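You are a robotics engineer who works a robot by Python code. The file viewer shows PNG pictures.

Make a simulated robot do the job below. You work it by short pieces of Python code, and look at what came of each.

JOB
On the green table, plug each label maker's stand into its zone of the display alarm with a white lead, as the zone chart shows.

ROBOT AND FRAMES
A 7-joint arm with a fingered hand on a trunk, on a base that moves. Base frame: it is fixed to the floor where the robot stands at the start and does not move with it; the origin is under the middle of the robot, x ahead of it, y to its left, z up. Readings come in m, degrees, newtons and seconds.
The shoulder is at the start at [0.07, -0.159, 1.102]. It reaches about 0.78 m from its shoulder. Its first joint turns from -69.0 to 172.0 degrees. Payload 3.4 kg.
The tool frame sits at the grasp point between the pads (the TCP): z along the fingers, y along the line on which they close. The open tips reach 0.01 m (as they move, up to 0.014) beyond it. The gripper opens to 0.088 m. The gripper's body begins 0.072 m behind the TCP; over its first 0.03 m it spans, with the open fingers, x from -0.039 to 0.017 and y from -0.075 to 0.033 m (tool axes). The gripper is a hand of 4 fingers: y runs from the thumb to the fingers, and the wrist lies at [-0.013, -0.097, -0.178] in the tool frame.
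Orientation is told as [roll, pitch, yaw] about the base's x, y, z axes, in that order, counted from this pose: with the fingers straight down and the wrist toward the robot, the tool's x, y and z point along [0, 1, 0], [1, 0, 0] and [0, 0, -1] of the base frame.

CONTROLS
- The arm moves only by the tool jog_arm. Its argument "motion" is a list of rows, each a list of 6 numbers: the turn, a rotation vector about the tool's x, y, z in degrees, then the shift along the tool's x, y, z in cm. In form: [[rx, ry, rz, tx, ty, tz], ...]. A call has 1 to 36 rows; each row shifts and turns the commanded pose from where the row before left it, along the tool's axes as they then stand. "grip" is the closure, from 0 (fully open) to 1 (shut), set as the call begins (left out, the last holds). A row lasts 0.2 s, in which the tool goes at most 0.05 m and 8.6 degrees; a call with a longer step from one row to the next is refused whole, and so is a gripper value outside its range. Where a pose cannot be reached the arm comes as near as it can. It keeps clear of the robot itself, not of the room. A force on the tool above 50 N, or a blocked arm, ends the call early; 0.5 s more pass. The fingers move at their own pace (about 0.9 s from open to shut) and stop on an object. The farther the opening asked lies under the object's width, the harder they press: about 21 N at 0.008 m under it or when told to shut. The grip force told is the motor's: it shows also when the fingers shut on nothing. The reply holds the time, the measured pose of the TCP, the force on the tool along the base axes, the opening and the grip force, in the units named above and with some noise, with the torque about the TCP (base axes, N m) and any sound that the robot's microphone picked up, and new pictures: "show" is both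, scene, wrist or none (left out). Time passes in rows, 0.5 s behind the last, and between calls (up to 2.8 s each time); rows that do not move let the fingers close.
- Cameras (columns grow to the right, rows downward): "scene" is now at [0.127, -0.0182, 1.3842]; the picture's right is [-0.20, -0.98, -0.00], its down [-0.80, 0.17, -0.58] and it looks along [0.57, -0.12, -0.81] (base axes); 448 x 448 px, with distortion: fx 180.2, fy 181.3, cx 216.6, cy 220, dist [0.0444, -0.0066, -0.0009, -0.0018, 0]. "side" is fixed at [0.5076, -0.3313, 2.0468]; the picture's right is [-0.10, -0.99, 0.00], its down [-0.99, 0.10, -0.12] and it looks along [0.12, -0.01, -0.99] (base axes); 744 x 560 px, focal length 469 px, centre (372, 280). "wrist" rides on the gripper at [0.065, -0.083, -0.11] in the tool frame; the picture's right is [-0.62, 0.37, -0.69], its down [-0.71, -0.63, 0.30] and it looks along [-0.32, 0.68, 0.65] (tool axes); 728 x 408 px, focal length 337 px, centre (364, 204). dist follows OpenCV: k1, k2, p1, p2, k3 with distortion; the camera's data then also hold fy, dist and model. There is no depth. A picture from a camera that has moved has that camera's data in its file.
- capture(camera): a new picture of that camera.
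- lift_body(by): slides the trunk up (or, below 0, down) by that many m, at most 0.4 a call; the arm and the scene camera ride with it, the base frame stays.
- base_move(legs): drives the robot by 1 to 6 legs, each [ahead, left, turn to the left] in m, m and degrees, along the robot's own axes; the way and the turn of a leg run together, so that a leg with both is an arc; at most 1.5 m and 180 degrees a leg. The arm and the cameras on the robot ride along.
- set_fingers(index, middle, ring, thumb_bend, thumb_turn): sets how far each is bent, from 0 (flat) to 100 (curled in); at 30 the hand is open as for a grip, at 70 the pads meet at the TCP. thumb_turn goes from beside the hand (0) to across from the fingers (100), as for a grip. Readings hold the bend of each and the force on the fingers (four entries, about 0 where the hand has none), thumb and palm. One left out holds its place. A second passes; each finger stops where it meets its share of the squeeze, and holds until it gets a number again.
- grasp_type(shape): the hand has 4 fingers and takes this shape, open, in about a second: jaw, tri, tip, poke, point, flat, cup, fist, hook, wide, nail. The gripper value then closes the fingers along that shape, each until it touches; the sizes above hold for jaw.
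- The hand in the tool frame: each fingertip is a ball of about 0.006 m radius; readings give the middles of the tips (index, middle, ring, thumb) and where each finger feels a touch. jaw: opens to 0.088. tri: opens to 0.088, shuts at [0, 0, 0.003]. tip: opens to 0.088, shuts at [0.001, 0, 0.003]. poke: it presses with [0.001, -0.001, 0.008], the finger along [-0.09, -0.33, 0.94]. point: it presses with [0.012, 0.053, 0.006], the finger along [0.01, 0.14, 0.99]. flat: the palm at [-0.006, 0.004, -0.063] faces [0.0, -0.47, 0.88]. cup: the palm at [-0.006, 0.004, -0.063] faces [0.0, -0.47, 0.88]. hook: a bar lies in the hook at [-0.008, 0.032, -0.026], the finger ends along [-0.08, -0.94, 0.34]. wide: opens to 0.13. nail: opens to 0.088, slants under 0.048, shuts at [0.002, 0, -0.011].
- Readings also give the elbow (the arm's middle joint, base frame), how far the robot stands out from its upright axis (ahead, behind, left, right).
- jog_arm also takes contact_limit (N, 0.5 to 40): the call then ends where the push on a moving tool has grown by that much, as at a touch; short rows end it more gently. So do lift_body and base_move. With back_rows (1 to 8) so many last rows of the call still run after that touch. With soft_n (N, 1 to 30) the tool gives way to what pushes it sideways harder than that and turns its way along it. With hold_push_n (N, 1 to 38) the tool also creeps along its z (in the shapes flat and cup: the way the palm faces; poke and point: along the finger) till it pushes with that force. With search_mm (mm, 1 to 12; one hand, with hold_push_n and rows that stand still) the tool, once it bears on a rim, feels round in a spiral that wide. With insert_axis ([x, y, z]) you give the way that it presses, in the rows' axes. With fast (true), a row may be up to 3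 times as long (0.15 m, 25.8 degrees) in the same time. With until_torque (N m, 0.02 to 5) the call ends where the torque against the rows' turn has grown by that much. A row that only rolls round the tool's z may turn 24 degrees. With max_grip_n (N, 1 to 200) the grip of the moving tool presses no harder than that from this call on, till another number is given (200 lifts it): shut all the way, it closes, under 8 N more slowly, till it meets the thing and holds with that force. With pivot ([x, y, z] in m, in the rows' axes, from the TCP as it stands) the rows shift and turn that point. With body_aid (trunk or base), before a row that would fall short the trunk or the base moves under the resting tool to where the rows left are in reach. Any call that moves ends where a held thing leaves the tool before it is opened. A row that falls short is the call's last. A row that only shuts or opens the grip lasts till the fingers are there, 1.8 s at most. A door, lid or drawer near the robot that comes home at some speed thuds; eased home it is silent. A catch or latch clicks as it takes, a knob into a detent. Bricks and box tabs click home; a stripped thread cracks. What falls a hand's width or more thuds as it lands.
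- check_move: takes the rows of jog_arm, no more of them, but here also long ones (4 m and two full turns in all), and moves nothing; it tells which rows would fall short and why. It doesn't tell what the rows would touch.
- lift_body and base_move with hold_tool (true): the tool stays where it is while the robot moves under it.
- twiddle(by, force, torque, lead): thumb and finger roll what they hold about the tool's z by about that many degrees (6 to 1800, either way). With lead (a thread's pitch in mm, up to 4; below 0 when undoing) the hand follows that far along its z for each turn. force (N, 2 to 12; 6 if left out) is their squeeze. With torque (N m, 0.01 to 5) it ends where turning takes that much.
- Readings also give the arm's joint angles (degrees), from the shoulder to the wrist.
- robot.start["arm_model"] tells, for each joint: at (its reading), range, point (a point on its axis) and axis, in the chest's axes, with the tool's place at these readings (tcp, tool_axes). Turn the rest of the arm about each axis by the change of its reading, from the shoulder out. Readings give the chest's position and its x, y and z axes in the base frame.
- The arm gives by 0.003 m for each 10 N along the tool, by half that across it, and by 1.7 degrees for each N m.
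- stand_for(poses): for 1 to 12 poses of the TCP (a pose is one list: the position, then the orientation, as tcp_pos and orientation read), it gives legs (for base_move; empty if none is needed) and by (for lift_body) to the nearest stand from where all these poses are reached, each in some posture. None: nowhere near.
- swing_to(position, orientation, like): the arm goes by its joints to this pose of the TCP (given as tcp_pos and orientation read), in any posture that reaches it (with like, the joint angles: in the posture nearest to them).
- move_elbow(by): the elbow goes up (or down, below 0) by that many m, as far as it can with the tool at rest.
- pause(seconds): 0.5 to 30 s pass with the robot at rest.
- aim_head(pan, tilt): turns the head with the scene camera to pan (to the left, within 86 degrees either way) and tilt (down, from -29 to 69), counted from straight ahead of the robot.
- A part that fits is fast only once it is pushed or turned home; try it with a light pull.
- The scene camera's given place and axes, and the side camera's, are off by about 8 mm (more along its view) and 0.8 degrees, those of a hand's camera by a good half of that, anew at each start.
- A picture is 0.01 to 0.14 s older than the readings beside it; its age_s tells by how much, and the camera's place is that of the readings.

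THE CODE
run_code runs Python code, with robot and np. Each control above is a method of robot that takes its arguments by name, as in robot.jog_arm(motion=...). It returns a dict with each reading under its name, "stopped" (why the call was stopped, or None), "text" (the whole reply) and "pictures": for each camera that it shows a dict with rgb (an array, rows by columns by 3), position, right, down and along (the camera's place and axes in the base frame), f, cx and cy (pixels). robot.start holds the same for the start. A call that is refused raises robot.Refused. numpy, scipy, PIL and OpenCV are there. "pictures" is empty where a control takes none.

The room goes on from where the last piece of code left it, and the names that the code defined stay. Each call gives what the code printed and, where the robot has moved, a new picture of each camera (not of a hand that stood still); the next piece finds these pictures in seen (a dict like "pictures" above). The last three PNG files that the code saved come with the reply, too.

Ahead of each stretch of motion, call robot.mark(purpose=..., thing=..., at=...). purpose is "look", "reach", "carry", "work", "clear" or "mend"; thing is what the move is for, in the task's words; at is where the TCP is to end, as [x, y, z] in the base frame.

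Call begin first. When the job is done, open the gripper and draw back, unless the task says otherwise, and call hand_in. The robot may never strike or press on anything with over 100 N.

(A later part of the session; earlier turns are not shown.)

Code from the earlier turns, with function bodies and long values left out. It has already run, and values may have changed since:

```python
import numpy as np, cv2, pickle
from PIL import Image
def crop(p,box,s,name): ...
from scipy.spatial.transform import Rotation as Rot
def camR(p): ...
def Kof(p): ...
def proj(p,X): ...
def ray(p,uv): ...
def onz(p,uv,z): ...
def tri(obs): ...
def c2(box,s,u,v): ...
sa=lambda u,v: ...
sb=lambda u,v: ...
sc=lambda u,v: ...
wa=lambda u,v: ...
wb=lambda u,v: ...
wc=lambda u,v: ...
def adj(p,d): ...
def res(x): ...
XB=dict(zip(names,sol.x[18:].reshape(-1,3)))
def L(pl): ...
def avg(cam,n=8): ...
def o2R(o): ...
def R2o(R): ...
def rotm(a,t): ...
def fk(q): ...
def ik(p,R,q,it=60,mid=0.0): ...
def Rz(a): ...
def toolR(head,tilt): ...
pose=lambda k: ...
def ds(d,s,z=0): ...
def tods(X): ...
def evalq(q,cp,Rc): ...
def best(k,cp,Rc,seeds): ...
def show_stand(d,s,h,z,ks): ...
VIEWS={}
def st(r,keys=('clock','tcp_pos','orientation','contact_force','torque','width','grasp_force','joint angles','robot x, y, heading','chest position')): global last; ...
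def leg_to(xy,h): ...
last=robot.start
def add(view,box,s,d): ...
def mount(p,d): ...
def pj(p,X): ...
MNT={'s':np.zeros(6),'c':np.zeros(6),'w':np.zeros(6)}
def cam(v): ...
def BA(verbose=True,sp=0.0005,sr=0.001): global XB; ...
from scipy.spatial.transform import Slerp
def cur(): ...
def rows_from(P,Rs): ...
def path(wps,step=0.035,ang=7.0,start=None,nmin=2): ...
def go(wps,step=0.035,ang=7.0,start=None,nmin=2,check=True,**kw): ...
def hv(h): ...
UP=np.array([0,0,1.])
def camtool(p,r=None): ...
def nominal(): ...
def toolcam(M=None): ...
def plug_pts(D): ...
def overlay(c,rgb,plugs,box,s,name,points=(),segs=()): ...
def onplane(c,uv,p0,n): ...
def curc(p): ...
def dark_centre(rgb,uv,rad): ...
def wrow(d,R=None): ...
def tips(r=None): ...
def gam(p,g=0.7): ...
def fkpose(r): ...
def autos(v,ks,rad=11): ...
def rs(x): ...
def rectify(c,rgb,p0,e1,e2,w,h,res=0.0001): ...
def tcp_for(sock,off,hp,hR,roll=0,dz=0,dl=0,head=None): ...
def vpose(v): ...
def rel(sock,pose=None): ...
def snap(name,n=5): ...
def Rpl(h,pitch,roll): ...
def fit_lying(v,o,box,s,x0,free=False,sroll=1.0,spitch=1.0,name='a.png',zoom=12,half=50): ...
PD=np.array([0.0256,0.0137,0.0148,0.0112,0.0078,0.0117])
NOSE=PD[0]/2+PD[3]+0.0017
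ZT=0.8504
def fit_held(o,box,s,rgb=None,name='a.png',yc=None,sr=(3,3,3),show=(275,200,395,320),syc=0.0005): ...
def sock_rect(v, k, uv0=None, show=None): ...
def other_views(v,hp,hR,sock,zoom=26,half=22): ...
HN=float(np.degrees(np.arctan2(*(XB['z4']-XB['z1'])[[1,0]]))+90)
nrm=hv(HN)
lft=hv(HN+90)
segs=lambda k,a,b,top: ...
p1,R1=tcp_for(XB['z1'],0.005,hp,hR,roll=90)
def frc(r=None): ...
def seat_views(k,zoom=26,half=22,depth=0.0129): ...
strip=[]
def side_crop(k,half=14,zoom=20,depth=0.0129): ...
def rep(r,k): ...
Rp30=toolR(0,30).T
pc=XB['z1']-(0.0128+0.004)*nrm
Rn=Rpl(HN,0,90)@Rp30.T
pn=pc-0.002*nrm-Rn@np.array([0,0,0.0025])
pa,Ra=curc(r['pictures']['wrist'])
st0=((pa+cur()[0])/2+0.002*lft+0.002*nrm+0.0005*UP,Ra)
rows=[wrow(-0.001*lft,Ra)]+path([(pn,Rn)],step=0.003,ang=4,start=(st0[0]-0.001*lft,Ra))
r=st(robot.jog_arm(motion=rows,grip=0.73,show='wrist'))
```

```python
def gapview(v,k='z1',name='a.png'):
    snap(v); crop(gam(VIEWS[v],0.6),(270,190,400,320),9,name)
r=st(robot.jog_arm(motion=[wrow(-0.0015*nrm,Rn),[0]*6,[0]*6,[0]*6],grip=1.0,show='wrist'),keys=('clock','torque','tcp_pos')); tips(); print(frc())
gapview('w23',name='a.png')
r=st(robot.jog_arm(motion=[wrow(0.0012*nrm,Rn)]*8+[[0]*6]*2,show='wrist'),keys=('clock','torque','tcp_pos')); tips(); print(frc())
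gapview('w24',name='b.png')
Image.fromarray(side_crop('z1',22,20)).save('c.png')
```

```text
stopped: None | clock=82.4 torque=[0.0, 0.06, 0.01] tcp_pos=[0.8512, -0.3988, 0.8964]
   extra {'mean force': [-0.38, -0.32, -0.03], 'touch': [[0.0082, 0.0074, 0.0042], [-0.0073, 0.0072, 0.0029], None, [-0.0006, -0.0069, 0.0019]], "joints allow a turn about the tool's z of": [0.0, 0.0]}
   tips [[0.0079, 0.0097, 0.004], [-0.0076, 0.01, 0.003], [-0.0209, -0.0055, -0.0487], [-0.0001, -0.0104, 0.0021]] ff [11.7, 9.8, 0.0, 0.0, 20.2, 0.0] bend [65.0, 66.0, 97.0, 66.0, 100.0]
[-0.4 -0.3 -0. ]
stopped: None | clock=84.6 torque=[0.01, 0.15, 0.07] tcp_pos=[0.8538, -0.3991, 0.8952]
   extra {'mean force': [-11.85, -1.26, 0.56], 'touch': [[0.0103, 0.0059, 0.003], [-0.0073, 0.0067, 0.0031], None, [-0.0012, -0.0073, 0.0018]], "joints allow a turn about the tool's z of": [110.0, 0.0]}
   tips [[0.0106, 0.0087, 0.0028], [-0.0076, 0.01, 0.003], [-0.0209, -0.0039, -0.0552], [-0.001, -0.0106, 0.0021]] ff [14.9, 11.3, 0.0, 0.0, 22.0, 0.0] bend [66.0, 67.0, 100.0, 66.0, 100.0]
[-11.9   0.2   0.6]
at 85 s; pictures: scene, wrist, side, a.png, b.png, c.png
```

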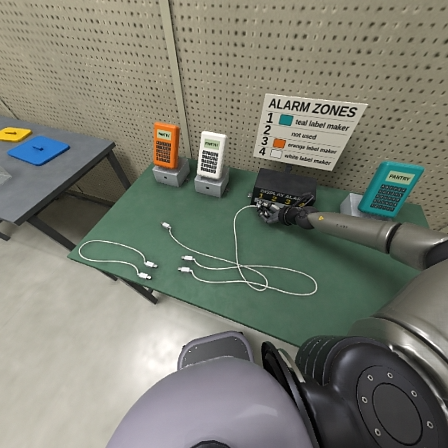

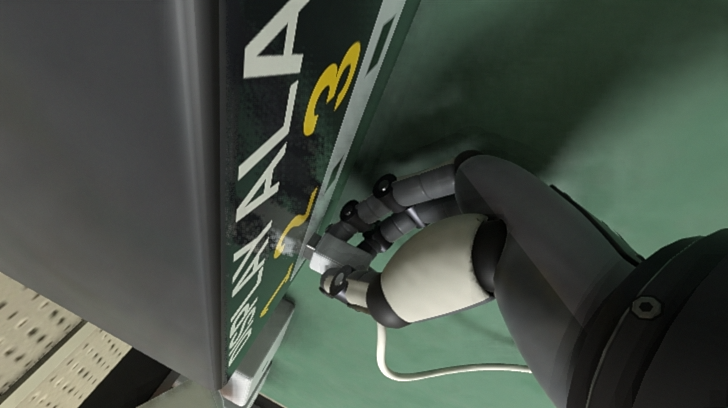

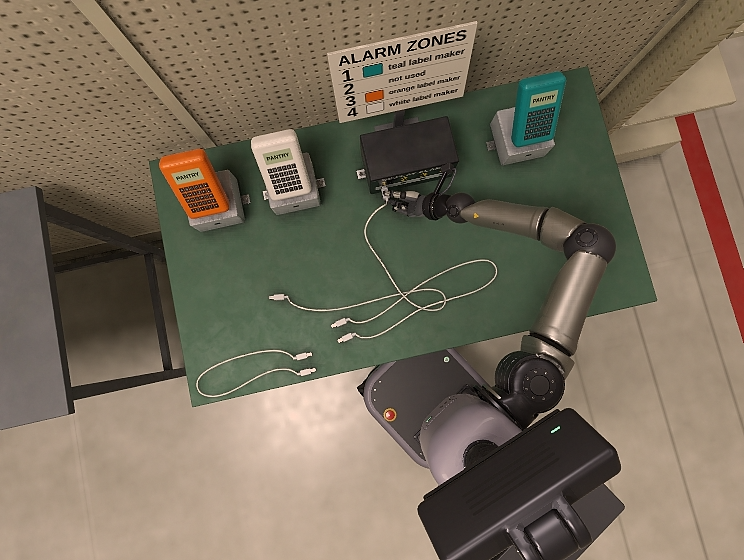

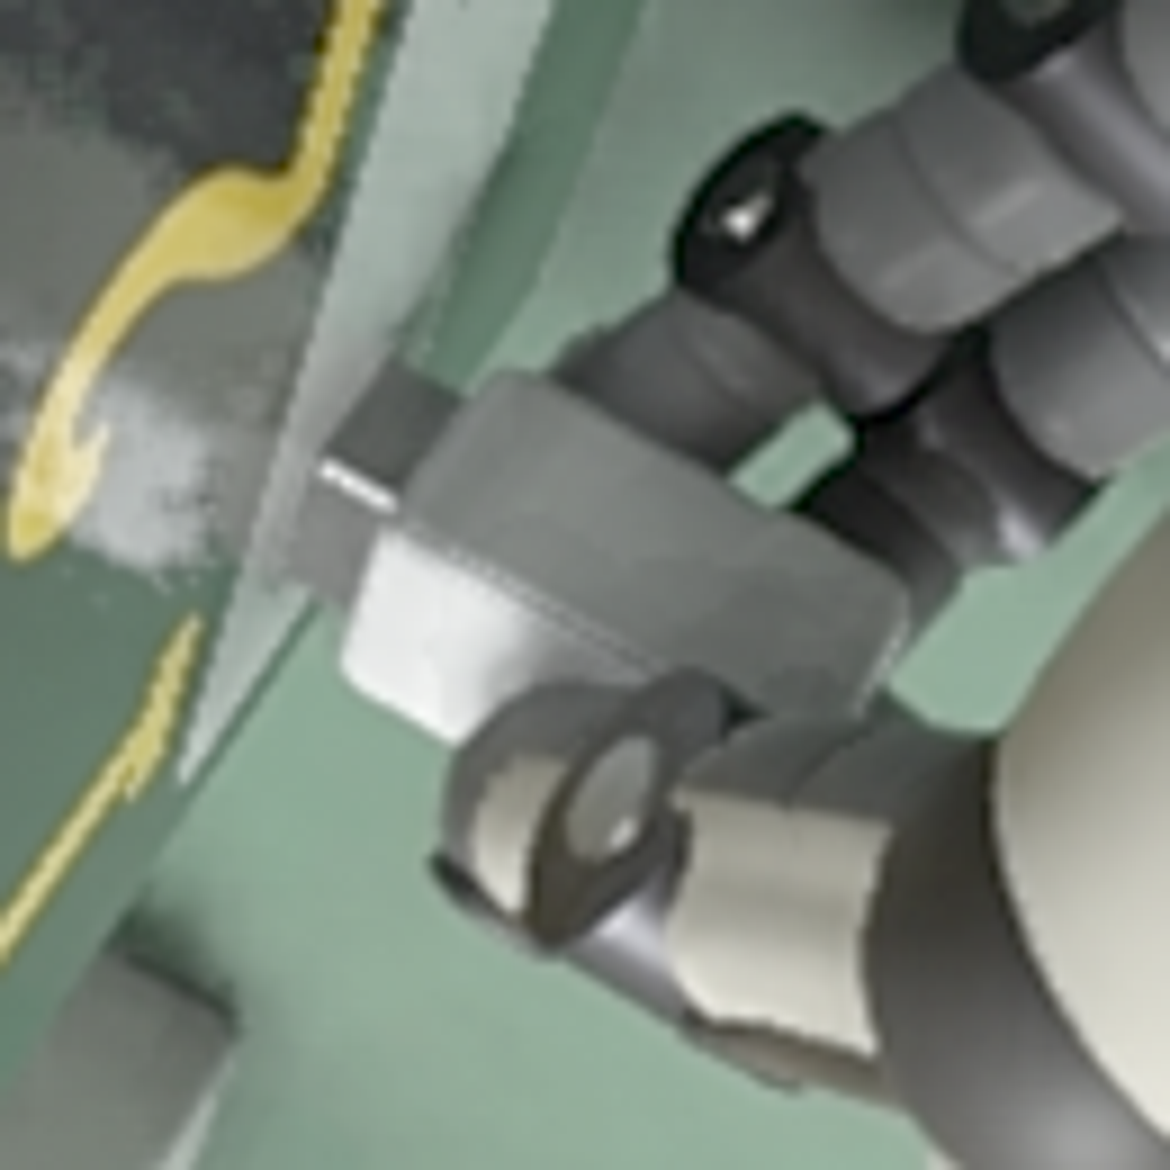

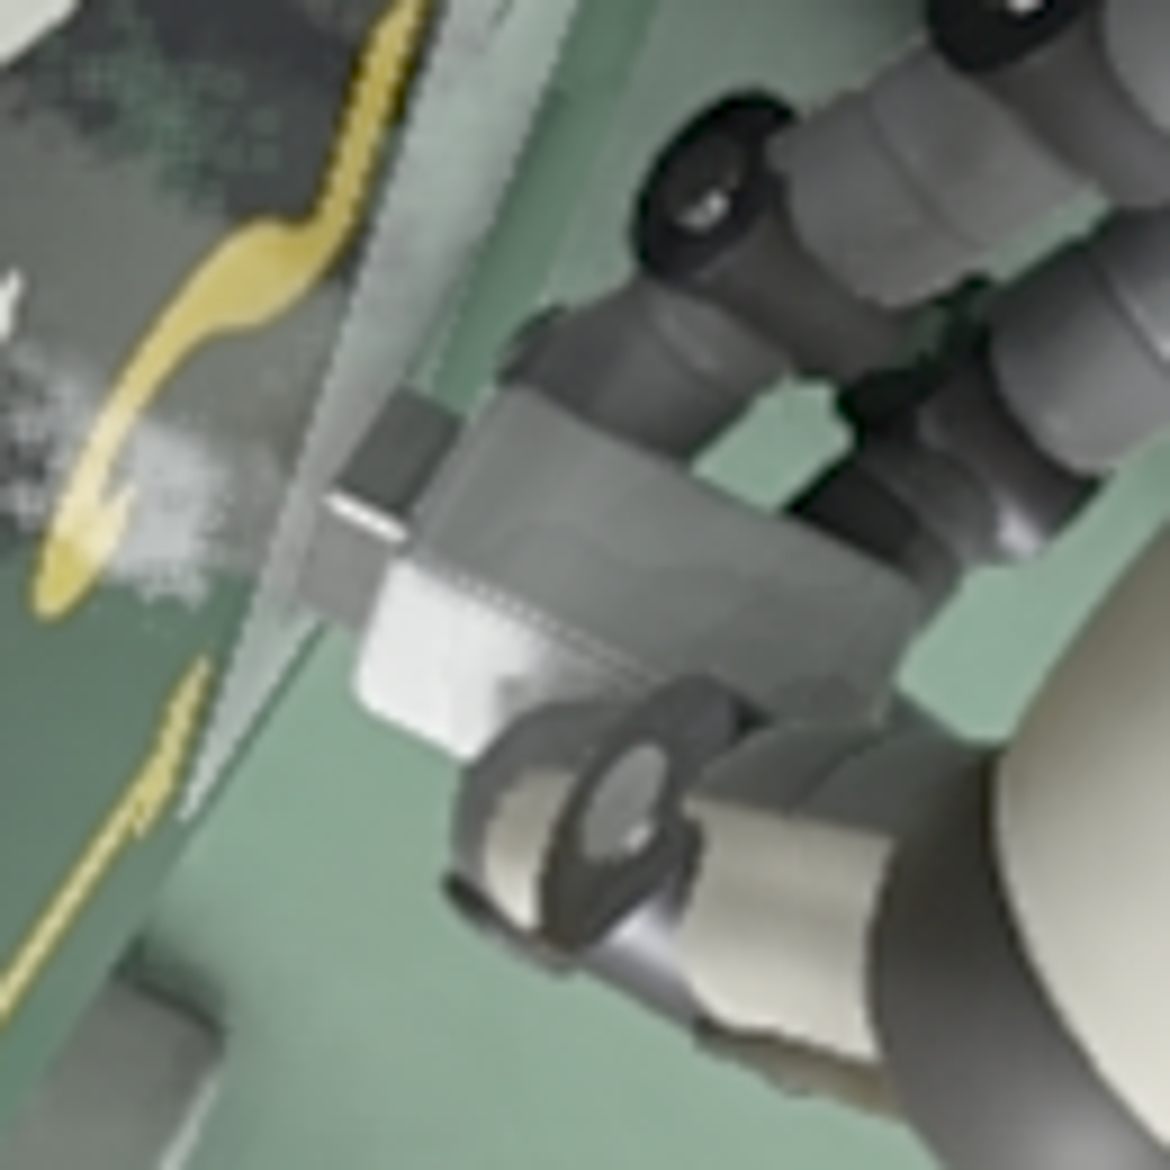

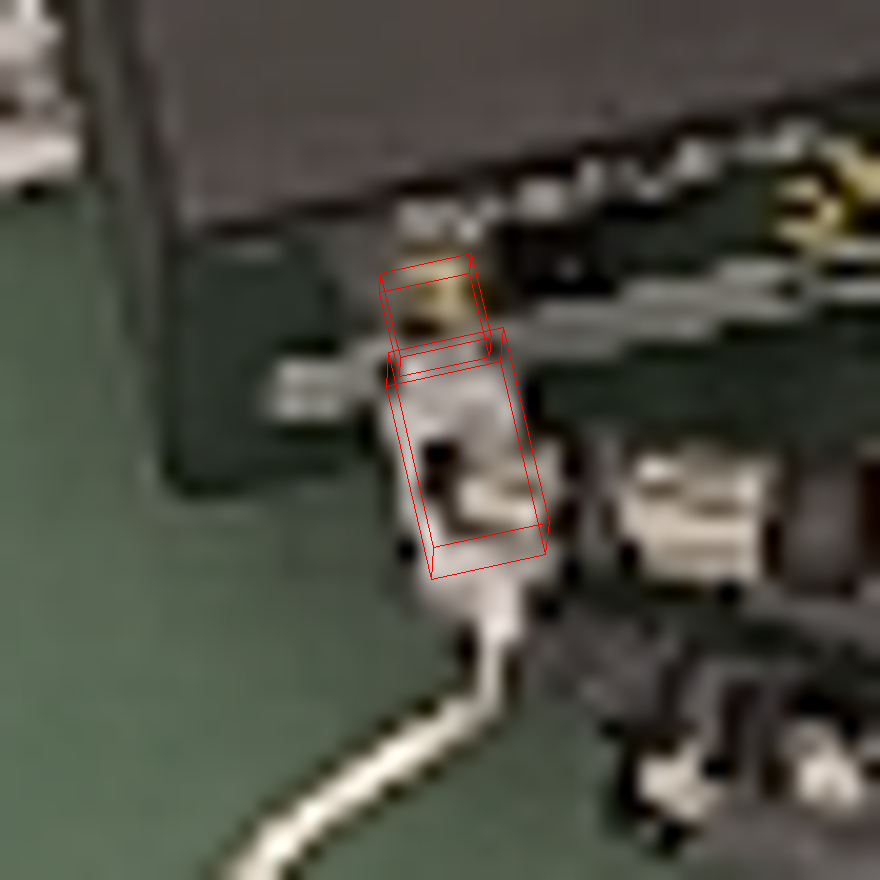

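```python
def moment(k,r=None):
    r=r or last; F=np.array(r.get('mean force',r['contact_force'])); t=np.array(r['torque']); arm=XB[k]+0.004*nrm-np.array(r['tcp_pos'])
    M=t-np.cross(arm,F); return np.array([M@nrm,M@lft,M[2]]).round(3)
def about(k,pitch=0,yaw=0,roll=0,d=(0,0,0),n=2):
    p,R=cur(); Q=Rot.from_rotvec(np.radians(roll*nrm+pitch*lft+yaw*UP)).as_matrix(); c=XB[k]+0.004*nrm
    p2=c+Q@(p-c)+1e-3*(d[0]*nrm+d[1]*lft+d[2]*UP)
    return rows_from([p+(p2-p)*t for t in np.linspace(0,1,n+1)],Slerp([0,1],Rot.from_matrix([R,Q@R]))(np.linspace(0,1,n+1)).as_matrix())
print(moment('z1'))
r=st(robot.jog_arm(motion=about('z1',pitch=4,yaw=1.5,d=(1,0,1.0),n=4)+[[0]*6]*2,show='wrist'),keys=('clock','torque','tcp_pos')); tips(); print(frc(),moment('z1'))
gapview('w25',name='b.png')
Image.fromarray(side_crop('z1',22,20)).save('c.png')
```

```text
[0.027 0.166 0.05 ]
stopped: None | clock=86.4 torque=[0.02, 0.01, -0.01] tcp_pos=[0.8545, -0.3996, 0.8963]
   extra {'mean force': [-11.31, -0.94, -0.4], 'touch': [[0.0083, 0.0067, 0.0026], [-0.0056, 0.0074, 0.0034], None, [-0.0009, -0.0068, 0.0018]], "joints allow a turn about the tool's z of": [110.0, -10.0]}
   tips [[0.0081, 0.0102, 0.0028], [-0.0059, 0.0093, 0.0026], [-0.0209, -0.0039, -0.0552], [-0.0015, -0.0102, 0.0024]] ff [12.7, 11.9, 0.1, 0.0, 19.5, 0.0] bend [66.0, 66.0, 100.0, 66.0, 100.0]
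[-11.3   0.4  -0.4] [ 0.022 -0.009 -0.042]
at 86 s; pictures: scene, wrist, side, b.png, c.png
```

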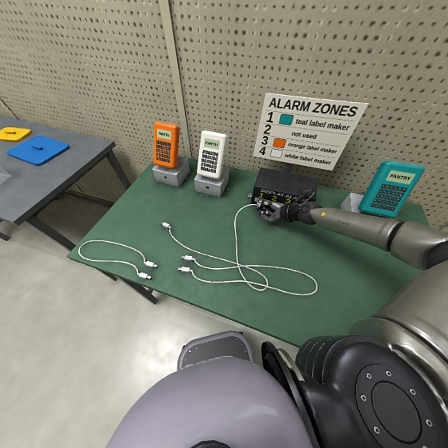

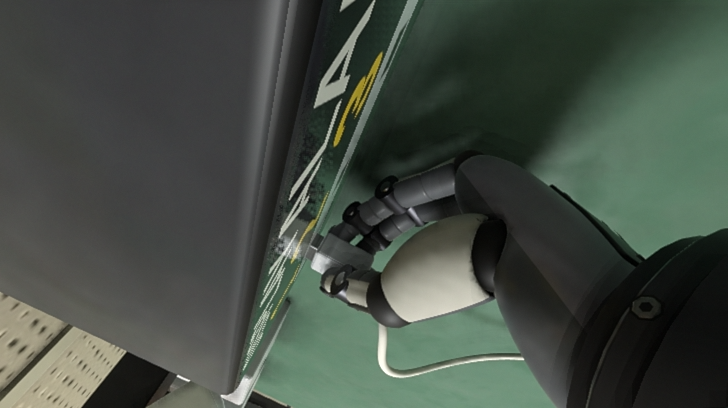

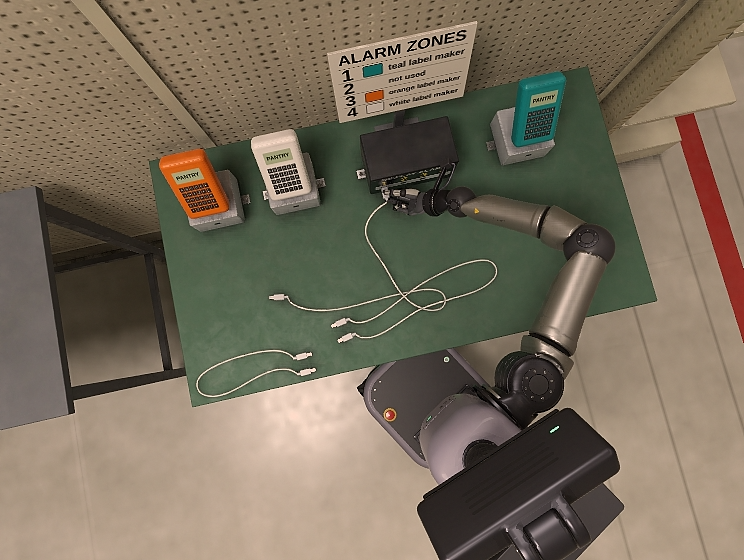

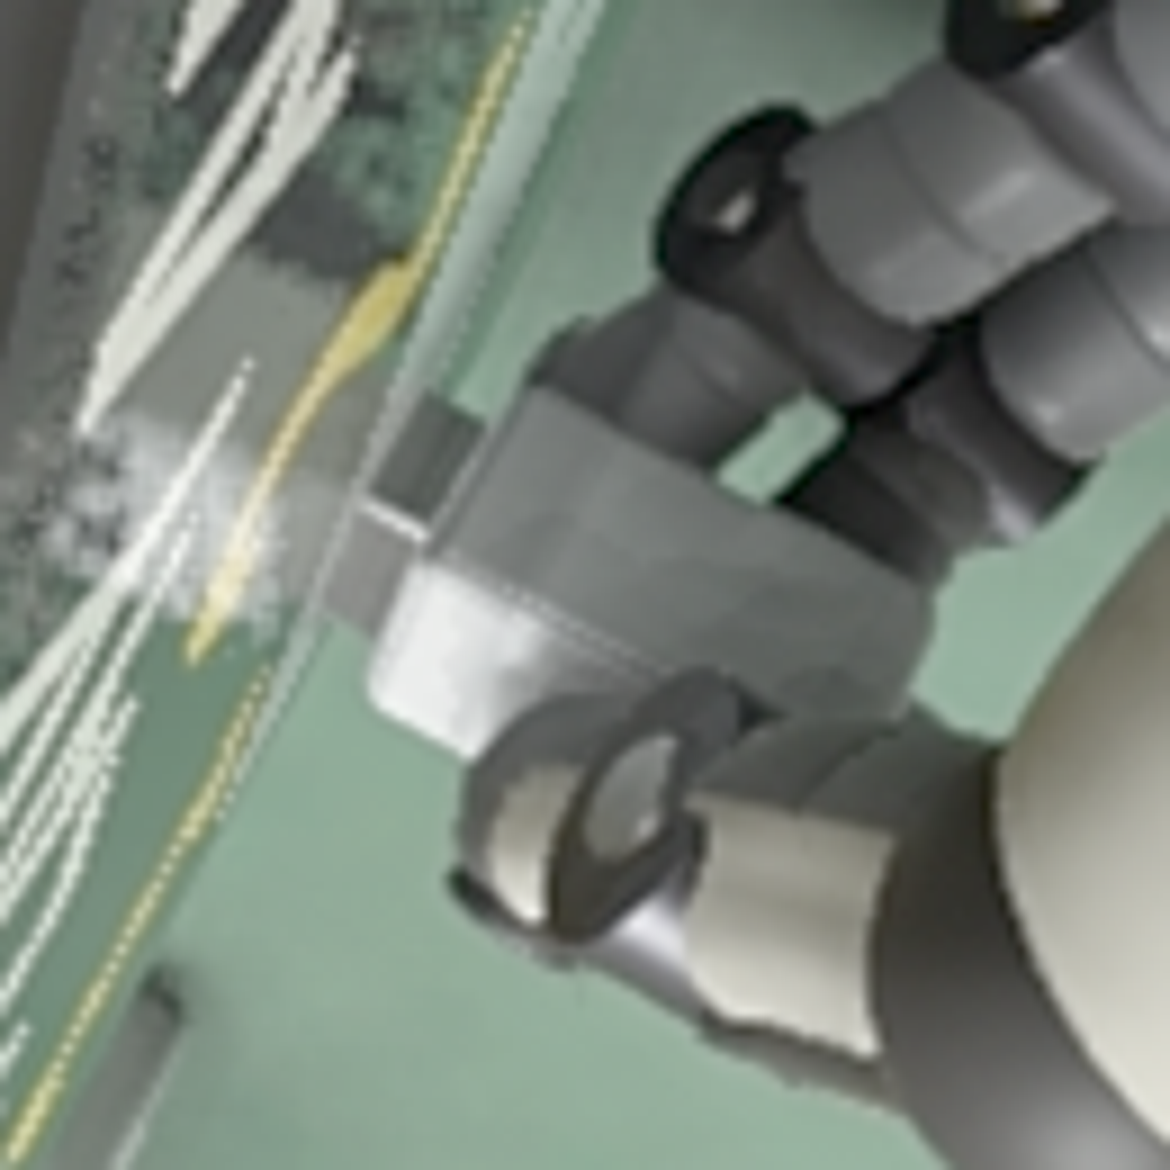

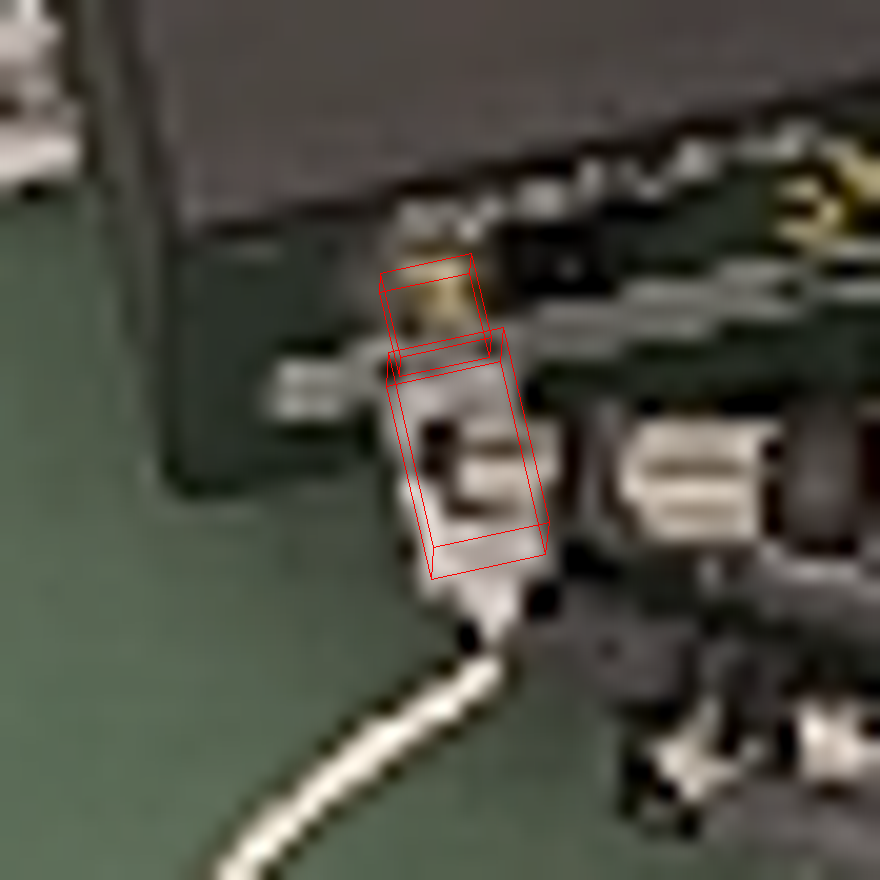

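```python
def gap_strip(v):
    snap(v); im=Image.fromarray(gam(VIEWS[v],0.6)).crop((290,215,360,290)).resize((630,675),Image.BICUBIC); return np.array(im)
strip=[gap_strip('tmp0')]
for i in range(2):
    M=moment('z1')
    r=st(robot.jog_arm(motion=about('z1',pitch=1.0+15*M[1],yaw=8*M[2],d=(4,0,0.4),n=4)+[[0]*6]*2,show='wrist'),keys=('clock','torque','tcp_pos')); tips(); print(frc(),moment('z1'))
    strip.append(gap_strip('tmp%d'%(i+1)))
    if frc()[0]<-19: break
Image.fromarray(np.hstack(strip)).save('a.png')
```

```text
stopped: None | clock=87.7 torque=[0.0, 0.02, 0.05] tcp_pos=[0.8567, -0.3995, 0.8958]
   extra {'mean force': [-15.99, -1.28, -1.33], 'touch': [[0.0087, 0.0067, 0.0035], [-0.0071, 0.008, 0.003], None, [-0.0008, -0.0069, 0.0014]], "joints allow a turn about the tool's z of": [110.0, -10.0]}
   tips [[0.0095, 0.0112, 0.0028], [-0.0071, 0.0112, 0.0032], [-0.0209, -0.0039, -0.0552], [-0.0015, -0.0102, 0.0024]] ff [14.1, 12.7, 0.0, 0.0, 20.2, 0.0] bend [65.0, 66.0, 100.0, 66.0, 100.0]
[-16.    0.7  -1.3] [ 0.005 -0.011  0.003]
stopped: None | clock=89.2 torque=[0.0, 0.09, 0.03] tcp_pos=[0.8592, -0.3992, 0.8969]
   extra {'mean force': [-18.76, -2.12, -1.41], 'touch': [[0.0073, 0.0073, 0.0048], [-0.0077, 0.0076, 0.0032], None, [-0.0027, -0.0059, 0.002]], "joints allow a turn about the tool's z of": [120.0, -10.0], 'heard': 'snap'}
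   tips [[0.0084, 0.0098, 0.0034], [-0.0079, 0.0109, 0.0028], [-0.0209, -0.0039, -0.0552], [-0.0019, -0.0102, 0.002]] ff [17.7, 13.6, 0.0, 0.0, 20.8, 0.1] bend [66.0, 65.0, 100.0, 66.0, 100.0]
[-18.9   0.2  -1.4] [ 0.014  0.039 -0.012]
at 89 s; pictures: scene, wrist, side, a.png
```

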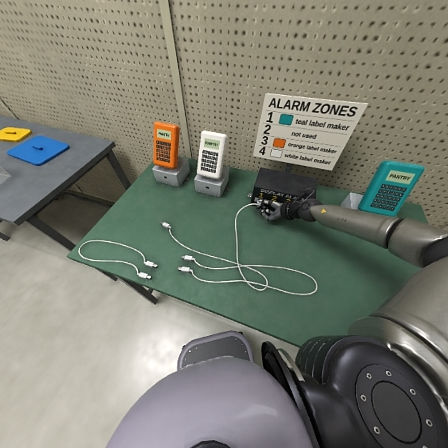

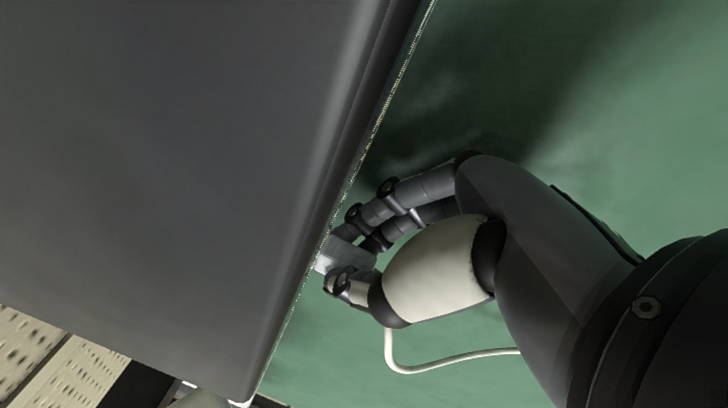

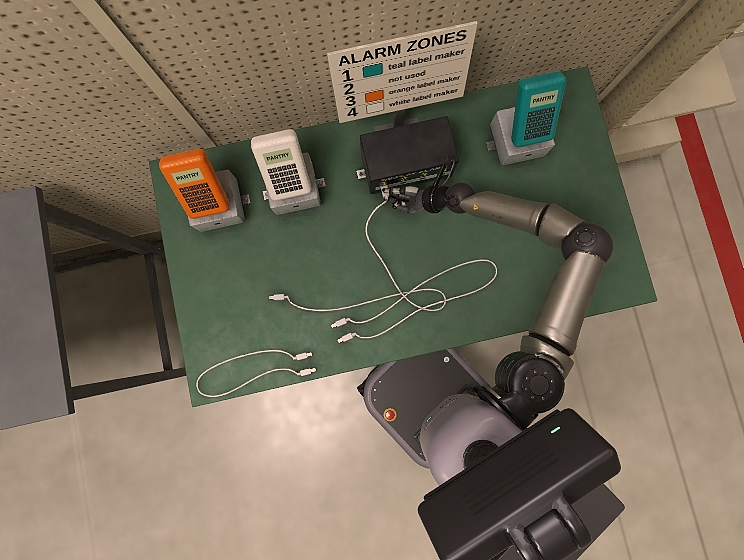

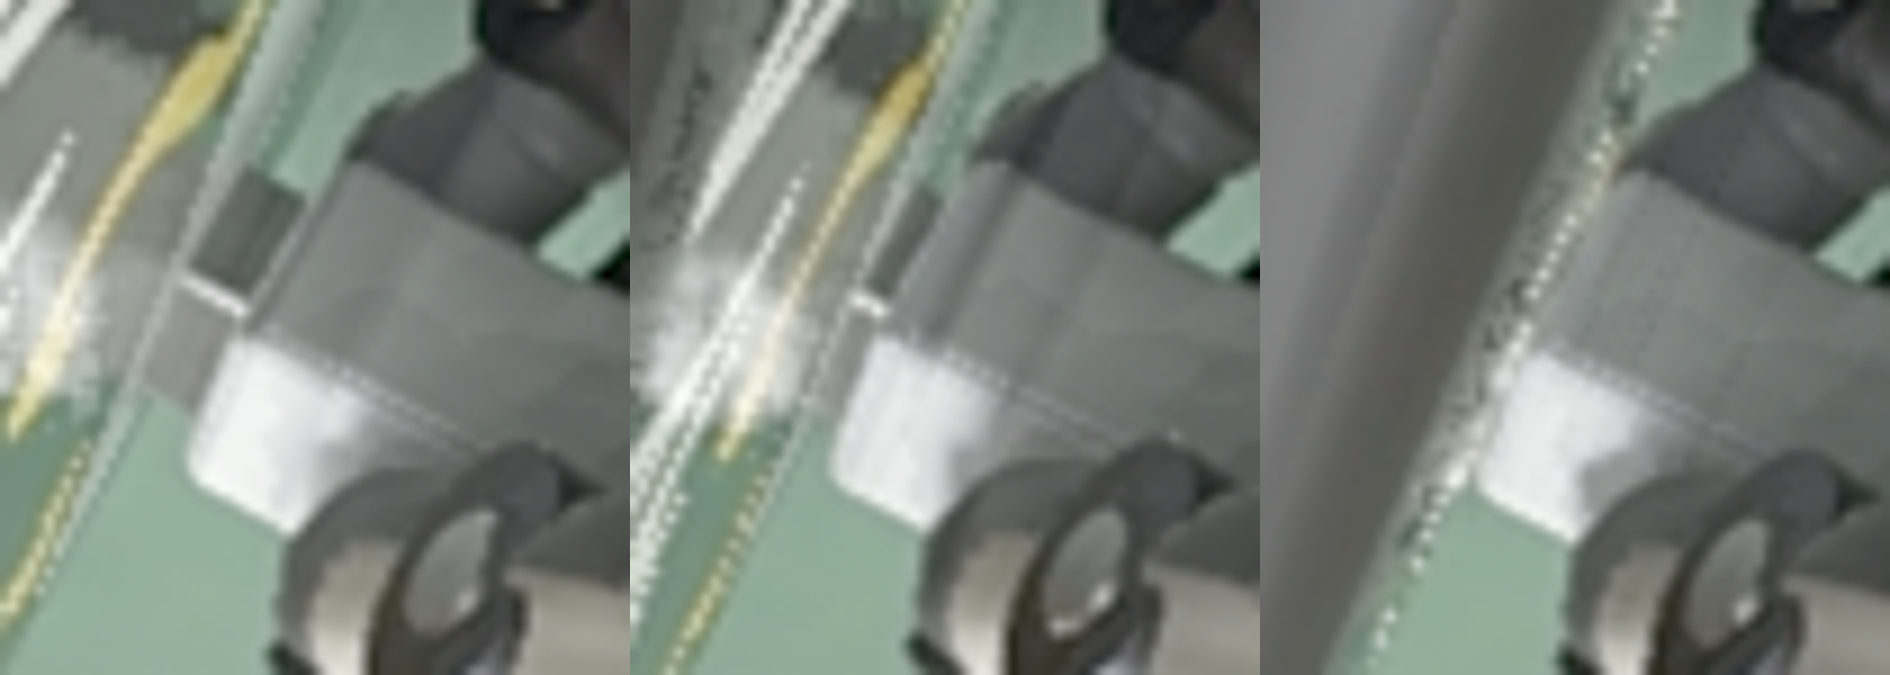

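```python
r=st(robot.jog_arm(motion=about('z1',pitch=-4,yaw=-1,d=(-17,0,-1.2),n=7)+[[0]*6]*2,show='wrist'),keys=('clock','torque','tcp_pos')); tips(); print(frc(),moment('z1'))
gapview('w26',name='b.png')
```

```text
stopped: None | clock=91.1 torque=[-0.06, -0.02, 0.02] tcp_pos=[0.8571, -0.3981, 0.8968]
   extra {'mean force': [4.85, 2.15, -0.55], 'touch': [[0.008, 0.0078, 0.004], [-0.0073, 0.0075, 0.0029], None, [0.0008, -0.0058, 0.002]], "joints allow a turn about the tool's z of": [110.0, 0.0]}
   tips [[0.0077, 0.0111, 0.0043], [-0.0069, 0.0105, 0.0026], [-0.0209, -0.0039, -0.0552], [0.0011, -0.0104, 0.0016]] ff [11.5, 10.7, 0.0, 0.0, 17.7, 0.0] bend [64.0, 66.0, 100.0, 66.0, 100.0]
[ 5.1  1.5 -0.6] [-0.063 -0.018 -0.008]
at 91 s; pictures: scene, wrist, side, b.png
```

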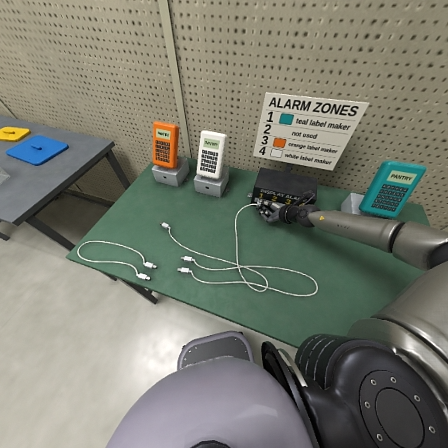

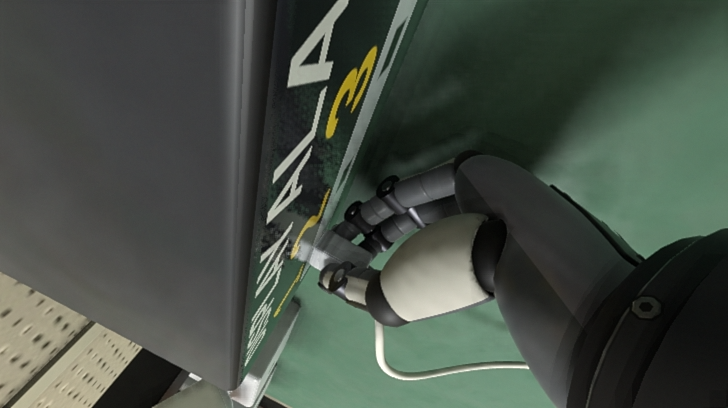

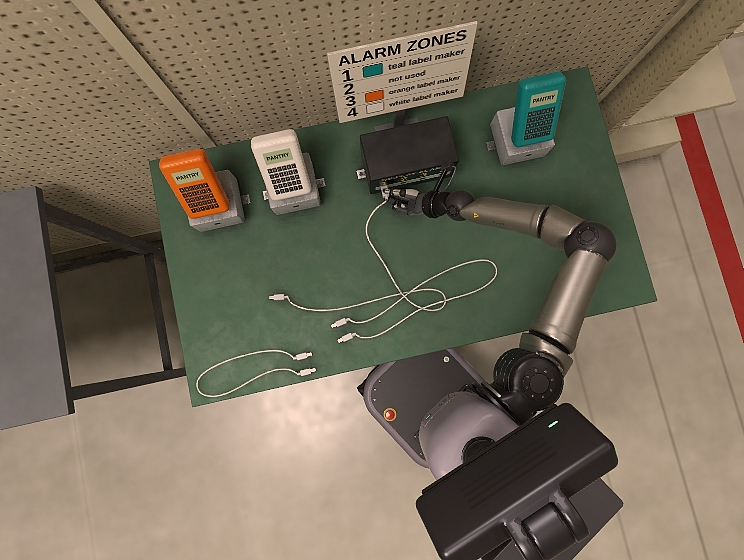

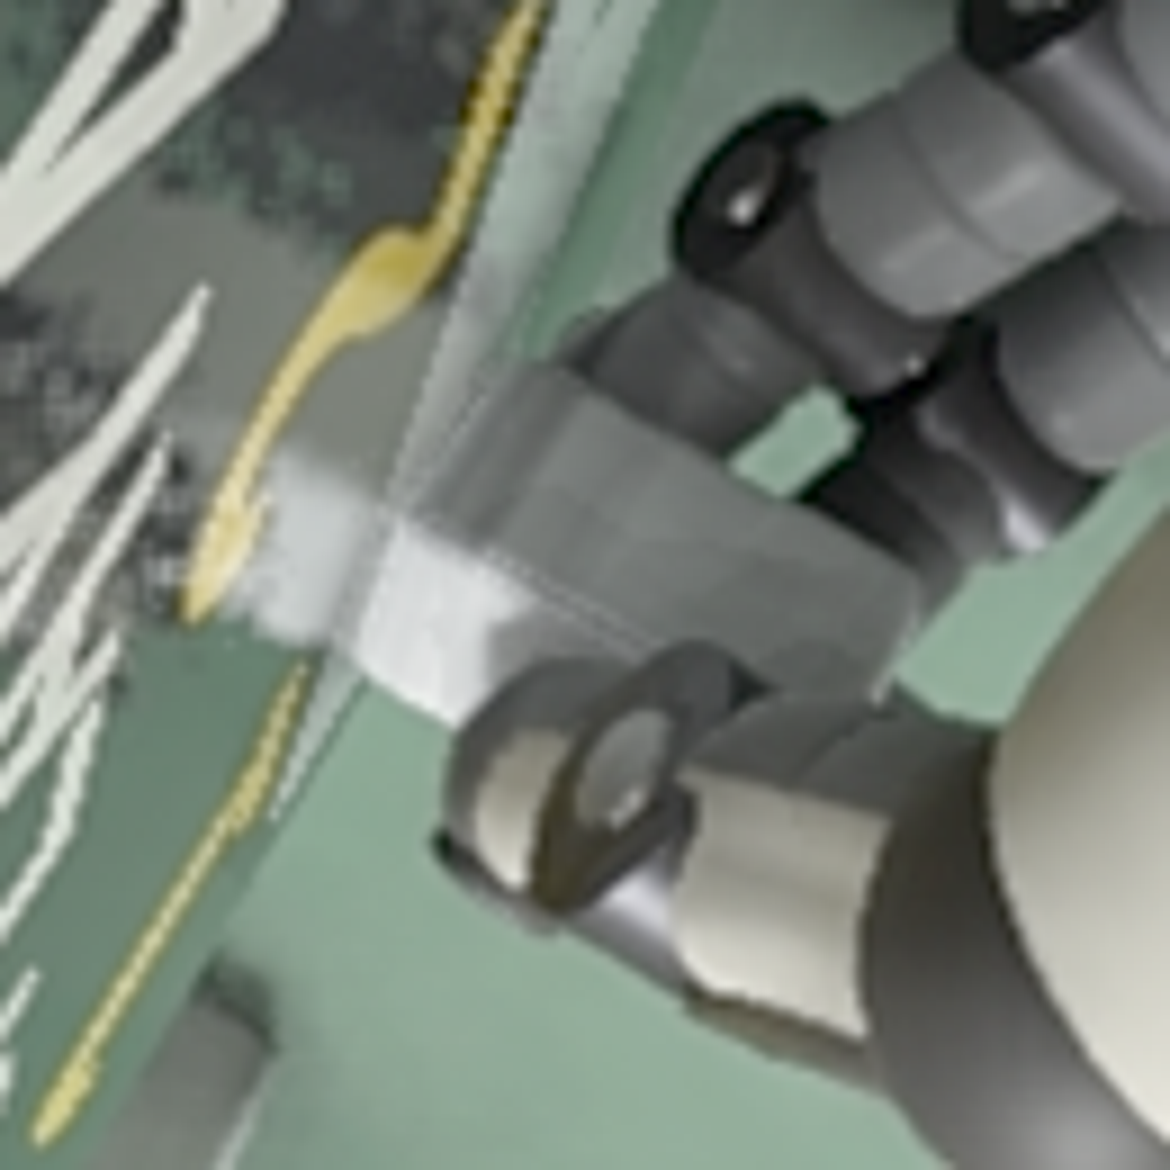

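```python
TILT=22; Rp0=toolR(0,TILT).T
p0,R0=cur()
robot.mark(purpose='clear',thing='white lead plug in zone 1',at=(p0-0.035*R0[:,2]+0.01*UP).tolist())
r=st(robot.jog_arm(motion=[wrow(0.002*nrm+0.0008*UP,R0),wrow(0.001*nrm+0.0008*UP,R0),wrow(-0.004*R0[:,2],R0),wrow(-0.01*R0[:,2],R0),wrow(-0.012*R0[:,2]+0.004*UP,R0)],grip=0.77,show='wrist'),keys=('clock','tcp_pos','width','contact_force')); tips()
gapview('w27',name='b.png')
g=np.array([0.6245,-0.1045,ZT+0.0115]); h=85.5
robot.mark(purpose='reach',thing='second plug of the white lead from zone 1',at=g.tolist())
p0,R0=cur()
wp=[(p0-0.02*R0[:,2]+0.03*UP-0.01*nrm,R0),(np.array([0.73,-0.33,0.985]),Rpl(45,0,40)@Rp0.T),(g+0.045*UP-0.012*hv(h),toolR(h,TILT))]
print(robot.check_move(motion=path(wp))['text'])
```

```text
stopped: None | clock=92.6 tcp_pos=[0.845, -0.4231, 0.9041] width=0.0217 contact_force=[-0.5, 0.2, 0.5]
   extra {"joints allow a turn about the tool's z of": [100.0, 0.0]}
   tips [[0.0075, 0.0155, 0.0026], [-0.0074, 0.0166, 0.0025], [-0.0211, -0.0057, -0.047], [-0.0004, -0.0163, 0.0017]] ff [0.0, 0.0, 0.0, 0.0, 0.1, 0.1] bend [61.0, 61.0, 95.0, 60.0, 100.0]
every row is in reach
fingertips at the last pose, as now bent (base frame): [[0.641, -0.109, 0.905], [0.64, -0.124, 0.899], [0.616, -0.153, 0.941], [0.608, -0.114, 0.903]]
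at 93 s; pictures: scene, wrist, side, b.png
```

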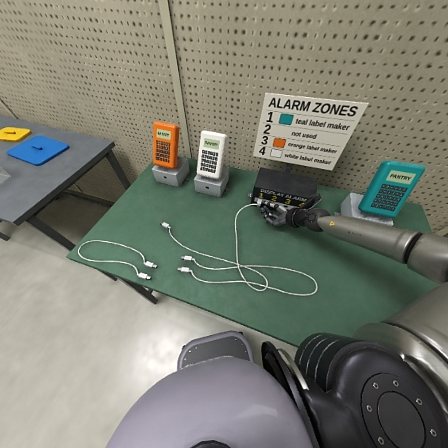

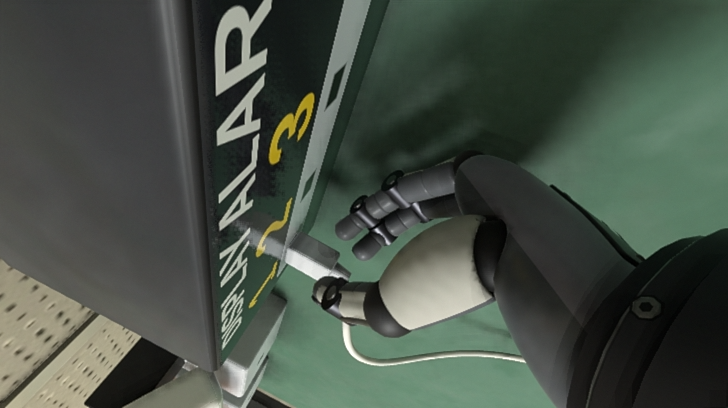

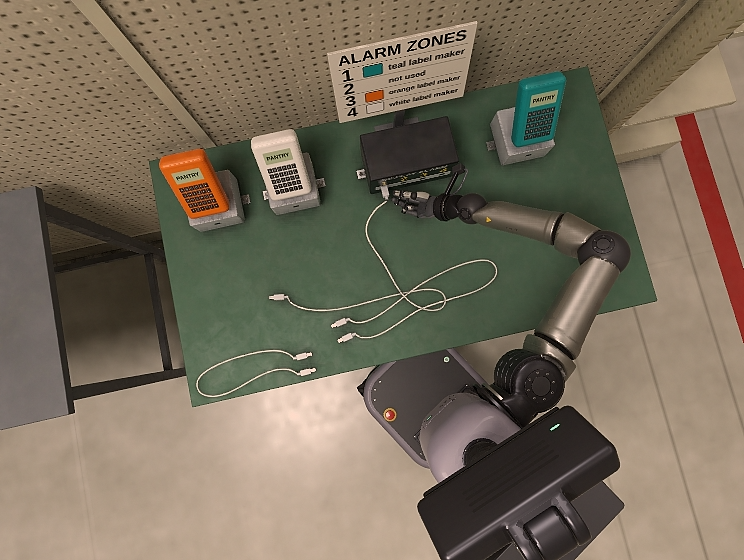

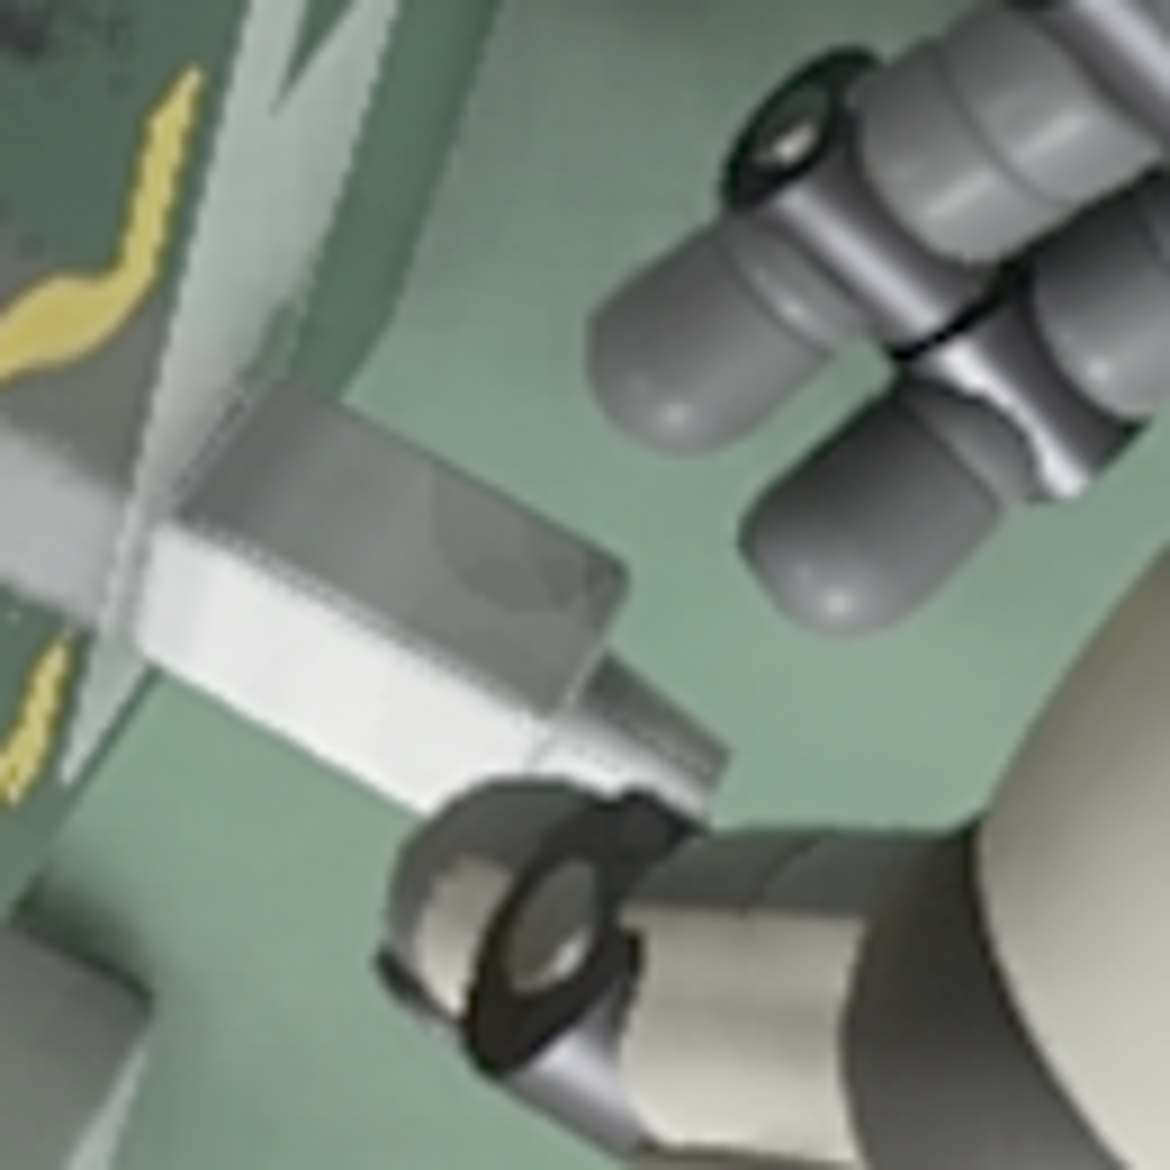

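```python
import inspect
print(wp)
print(cur())
print(PD, NOSE)
```

```text
[(array([ 0.8274, -0.4428,  0.9344]), array([[ 0.9222, -0.026 ,  0.3857],
       [-0.3859, -0.0028,  0.9225],
       [-0.0229, -0.9997, -0.0127]])), (array([ 0.73 , -0.33 ,  0.985]), array([[ 0.8259,  0.5417, -0.1565],
       [ 0.4854, -0.5417,  0.6863],
       [ 0.287 , -0.6428, -0.7103]])), (array([ 0.6236, -0.1165,  0.9069]), array([[ 0.0727,  0.9969,  0.0294],
       [ 0.9243, -0.0785,  0.3735],
       [ 0.3746, -0.    , -0.9272]]))]
(array([ 0.845 , -0.4231,  0.9041]), array([[ 0.9222, -0.026 ,  0.3857],
       [-0.3859, -0.0028,  0.9225],
       [-0.0229, -0.9997, -0.0127]]))
[0.0256 0.0137 0.0148 0.0112 0.0078 0.0117] 0.0257
at 93 s; pictures: none, as the robot has not moved
```

```python
r=go(wp,grip=0.68,show='wrist')
st(r)
snap('w28')
g=np.array([0.6245,-0.1045,ZT+0.008])
u=pj(cam('w28'),g)[0].astype(int); print(u)
box=(u[0]-50,u[1]-50,u[0]+50,u[1]+50); print(box)
crop(gam(VIEWS['w28'],0.6),box,12,'a.png')
```

```text
stopped: None | clock=97.4 tcp_pos=[0.6236, -0.1132, 0.9057] orientation=[21.6, -0.1, -4.7] contact_force=[-0.7, 0.9, 0.6] torque=[0.0, 0.01, -0.01] width=0.0284 grasp_force=0.1 joint angles=[104.7, 0.7, 54.6, 89.1, 62.2, 68.5, -29.8] robot x, y, heading=[0.244, -0.52, 37.9] chest position=[0.2457, -0.5207, 1.1642]
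   extra {"joints allow a turn about the tool's z of": [240.0, -250.0]}
   rows 21 err mm [ 0.   3.3 -1.2] deg [-0.41 -0.07 -0.2 ]
stopped: None | clock=97.4 tcp_pos=[0.6236, -0.1132, 0.9057] orientation=[21.6, -0.1, -4.7] contact_force=[-0.7, 0.9, 0.6] torque=[0.0, 0.01, -0.01] width=0.0284 grasp_force=0.1 joint angles=[104.7, 0.7, 54.6, 89.1, 62.2, 68.5, -29.8] robot x, y, heading=[0.244, -0.52, 37.9] chest position=[0.2457, -0.5207, 1.1642]
   extra {"joints allow a turn about the tool's z of": [240.0, -250.0]}
[299 286]
(np.int64(249), np.int64(236), np.int64(349), np.int64(336))
at 97 s; pictures: scene, wrist, side, a.png
```

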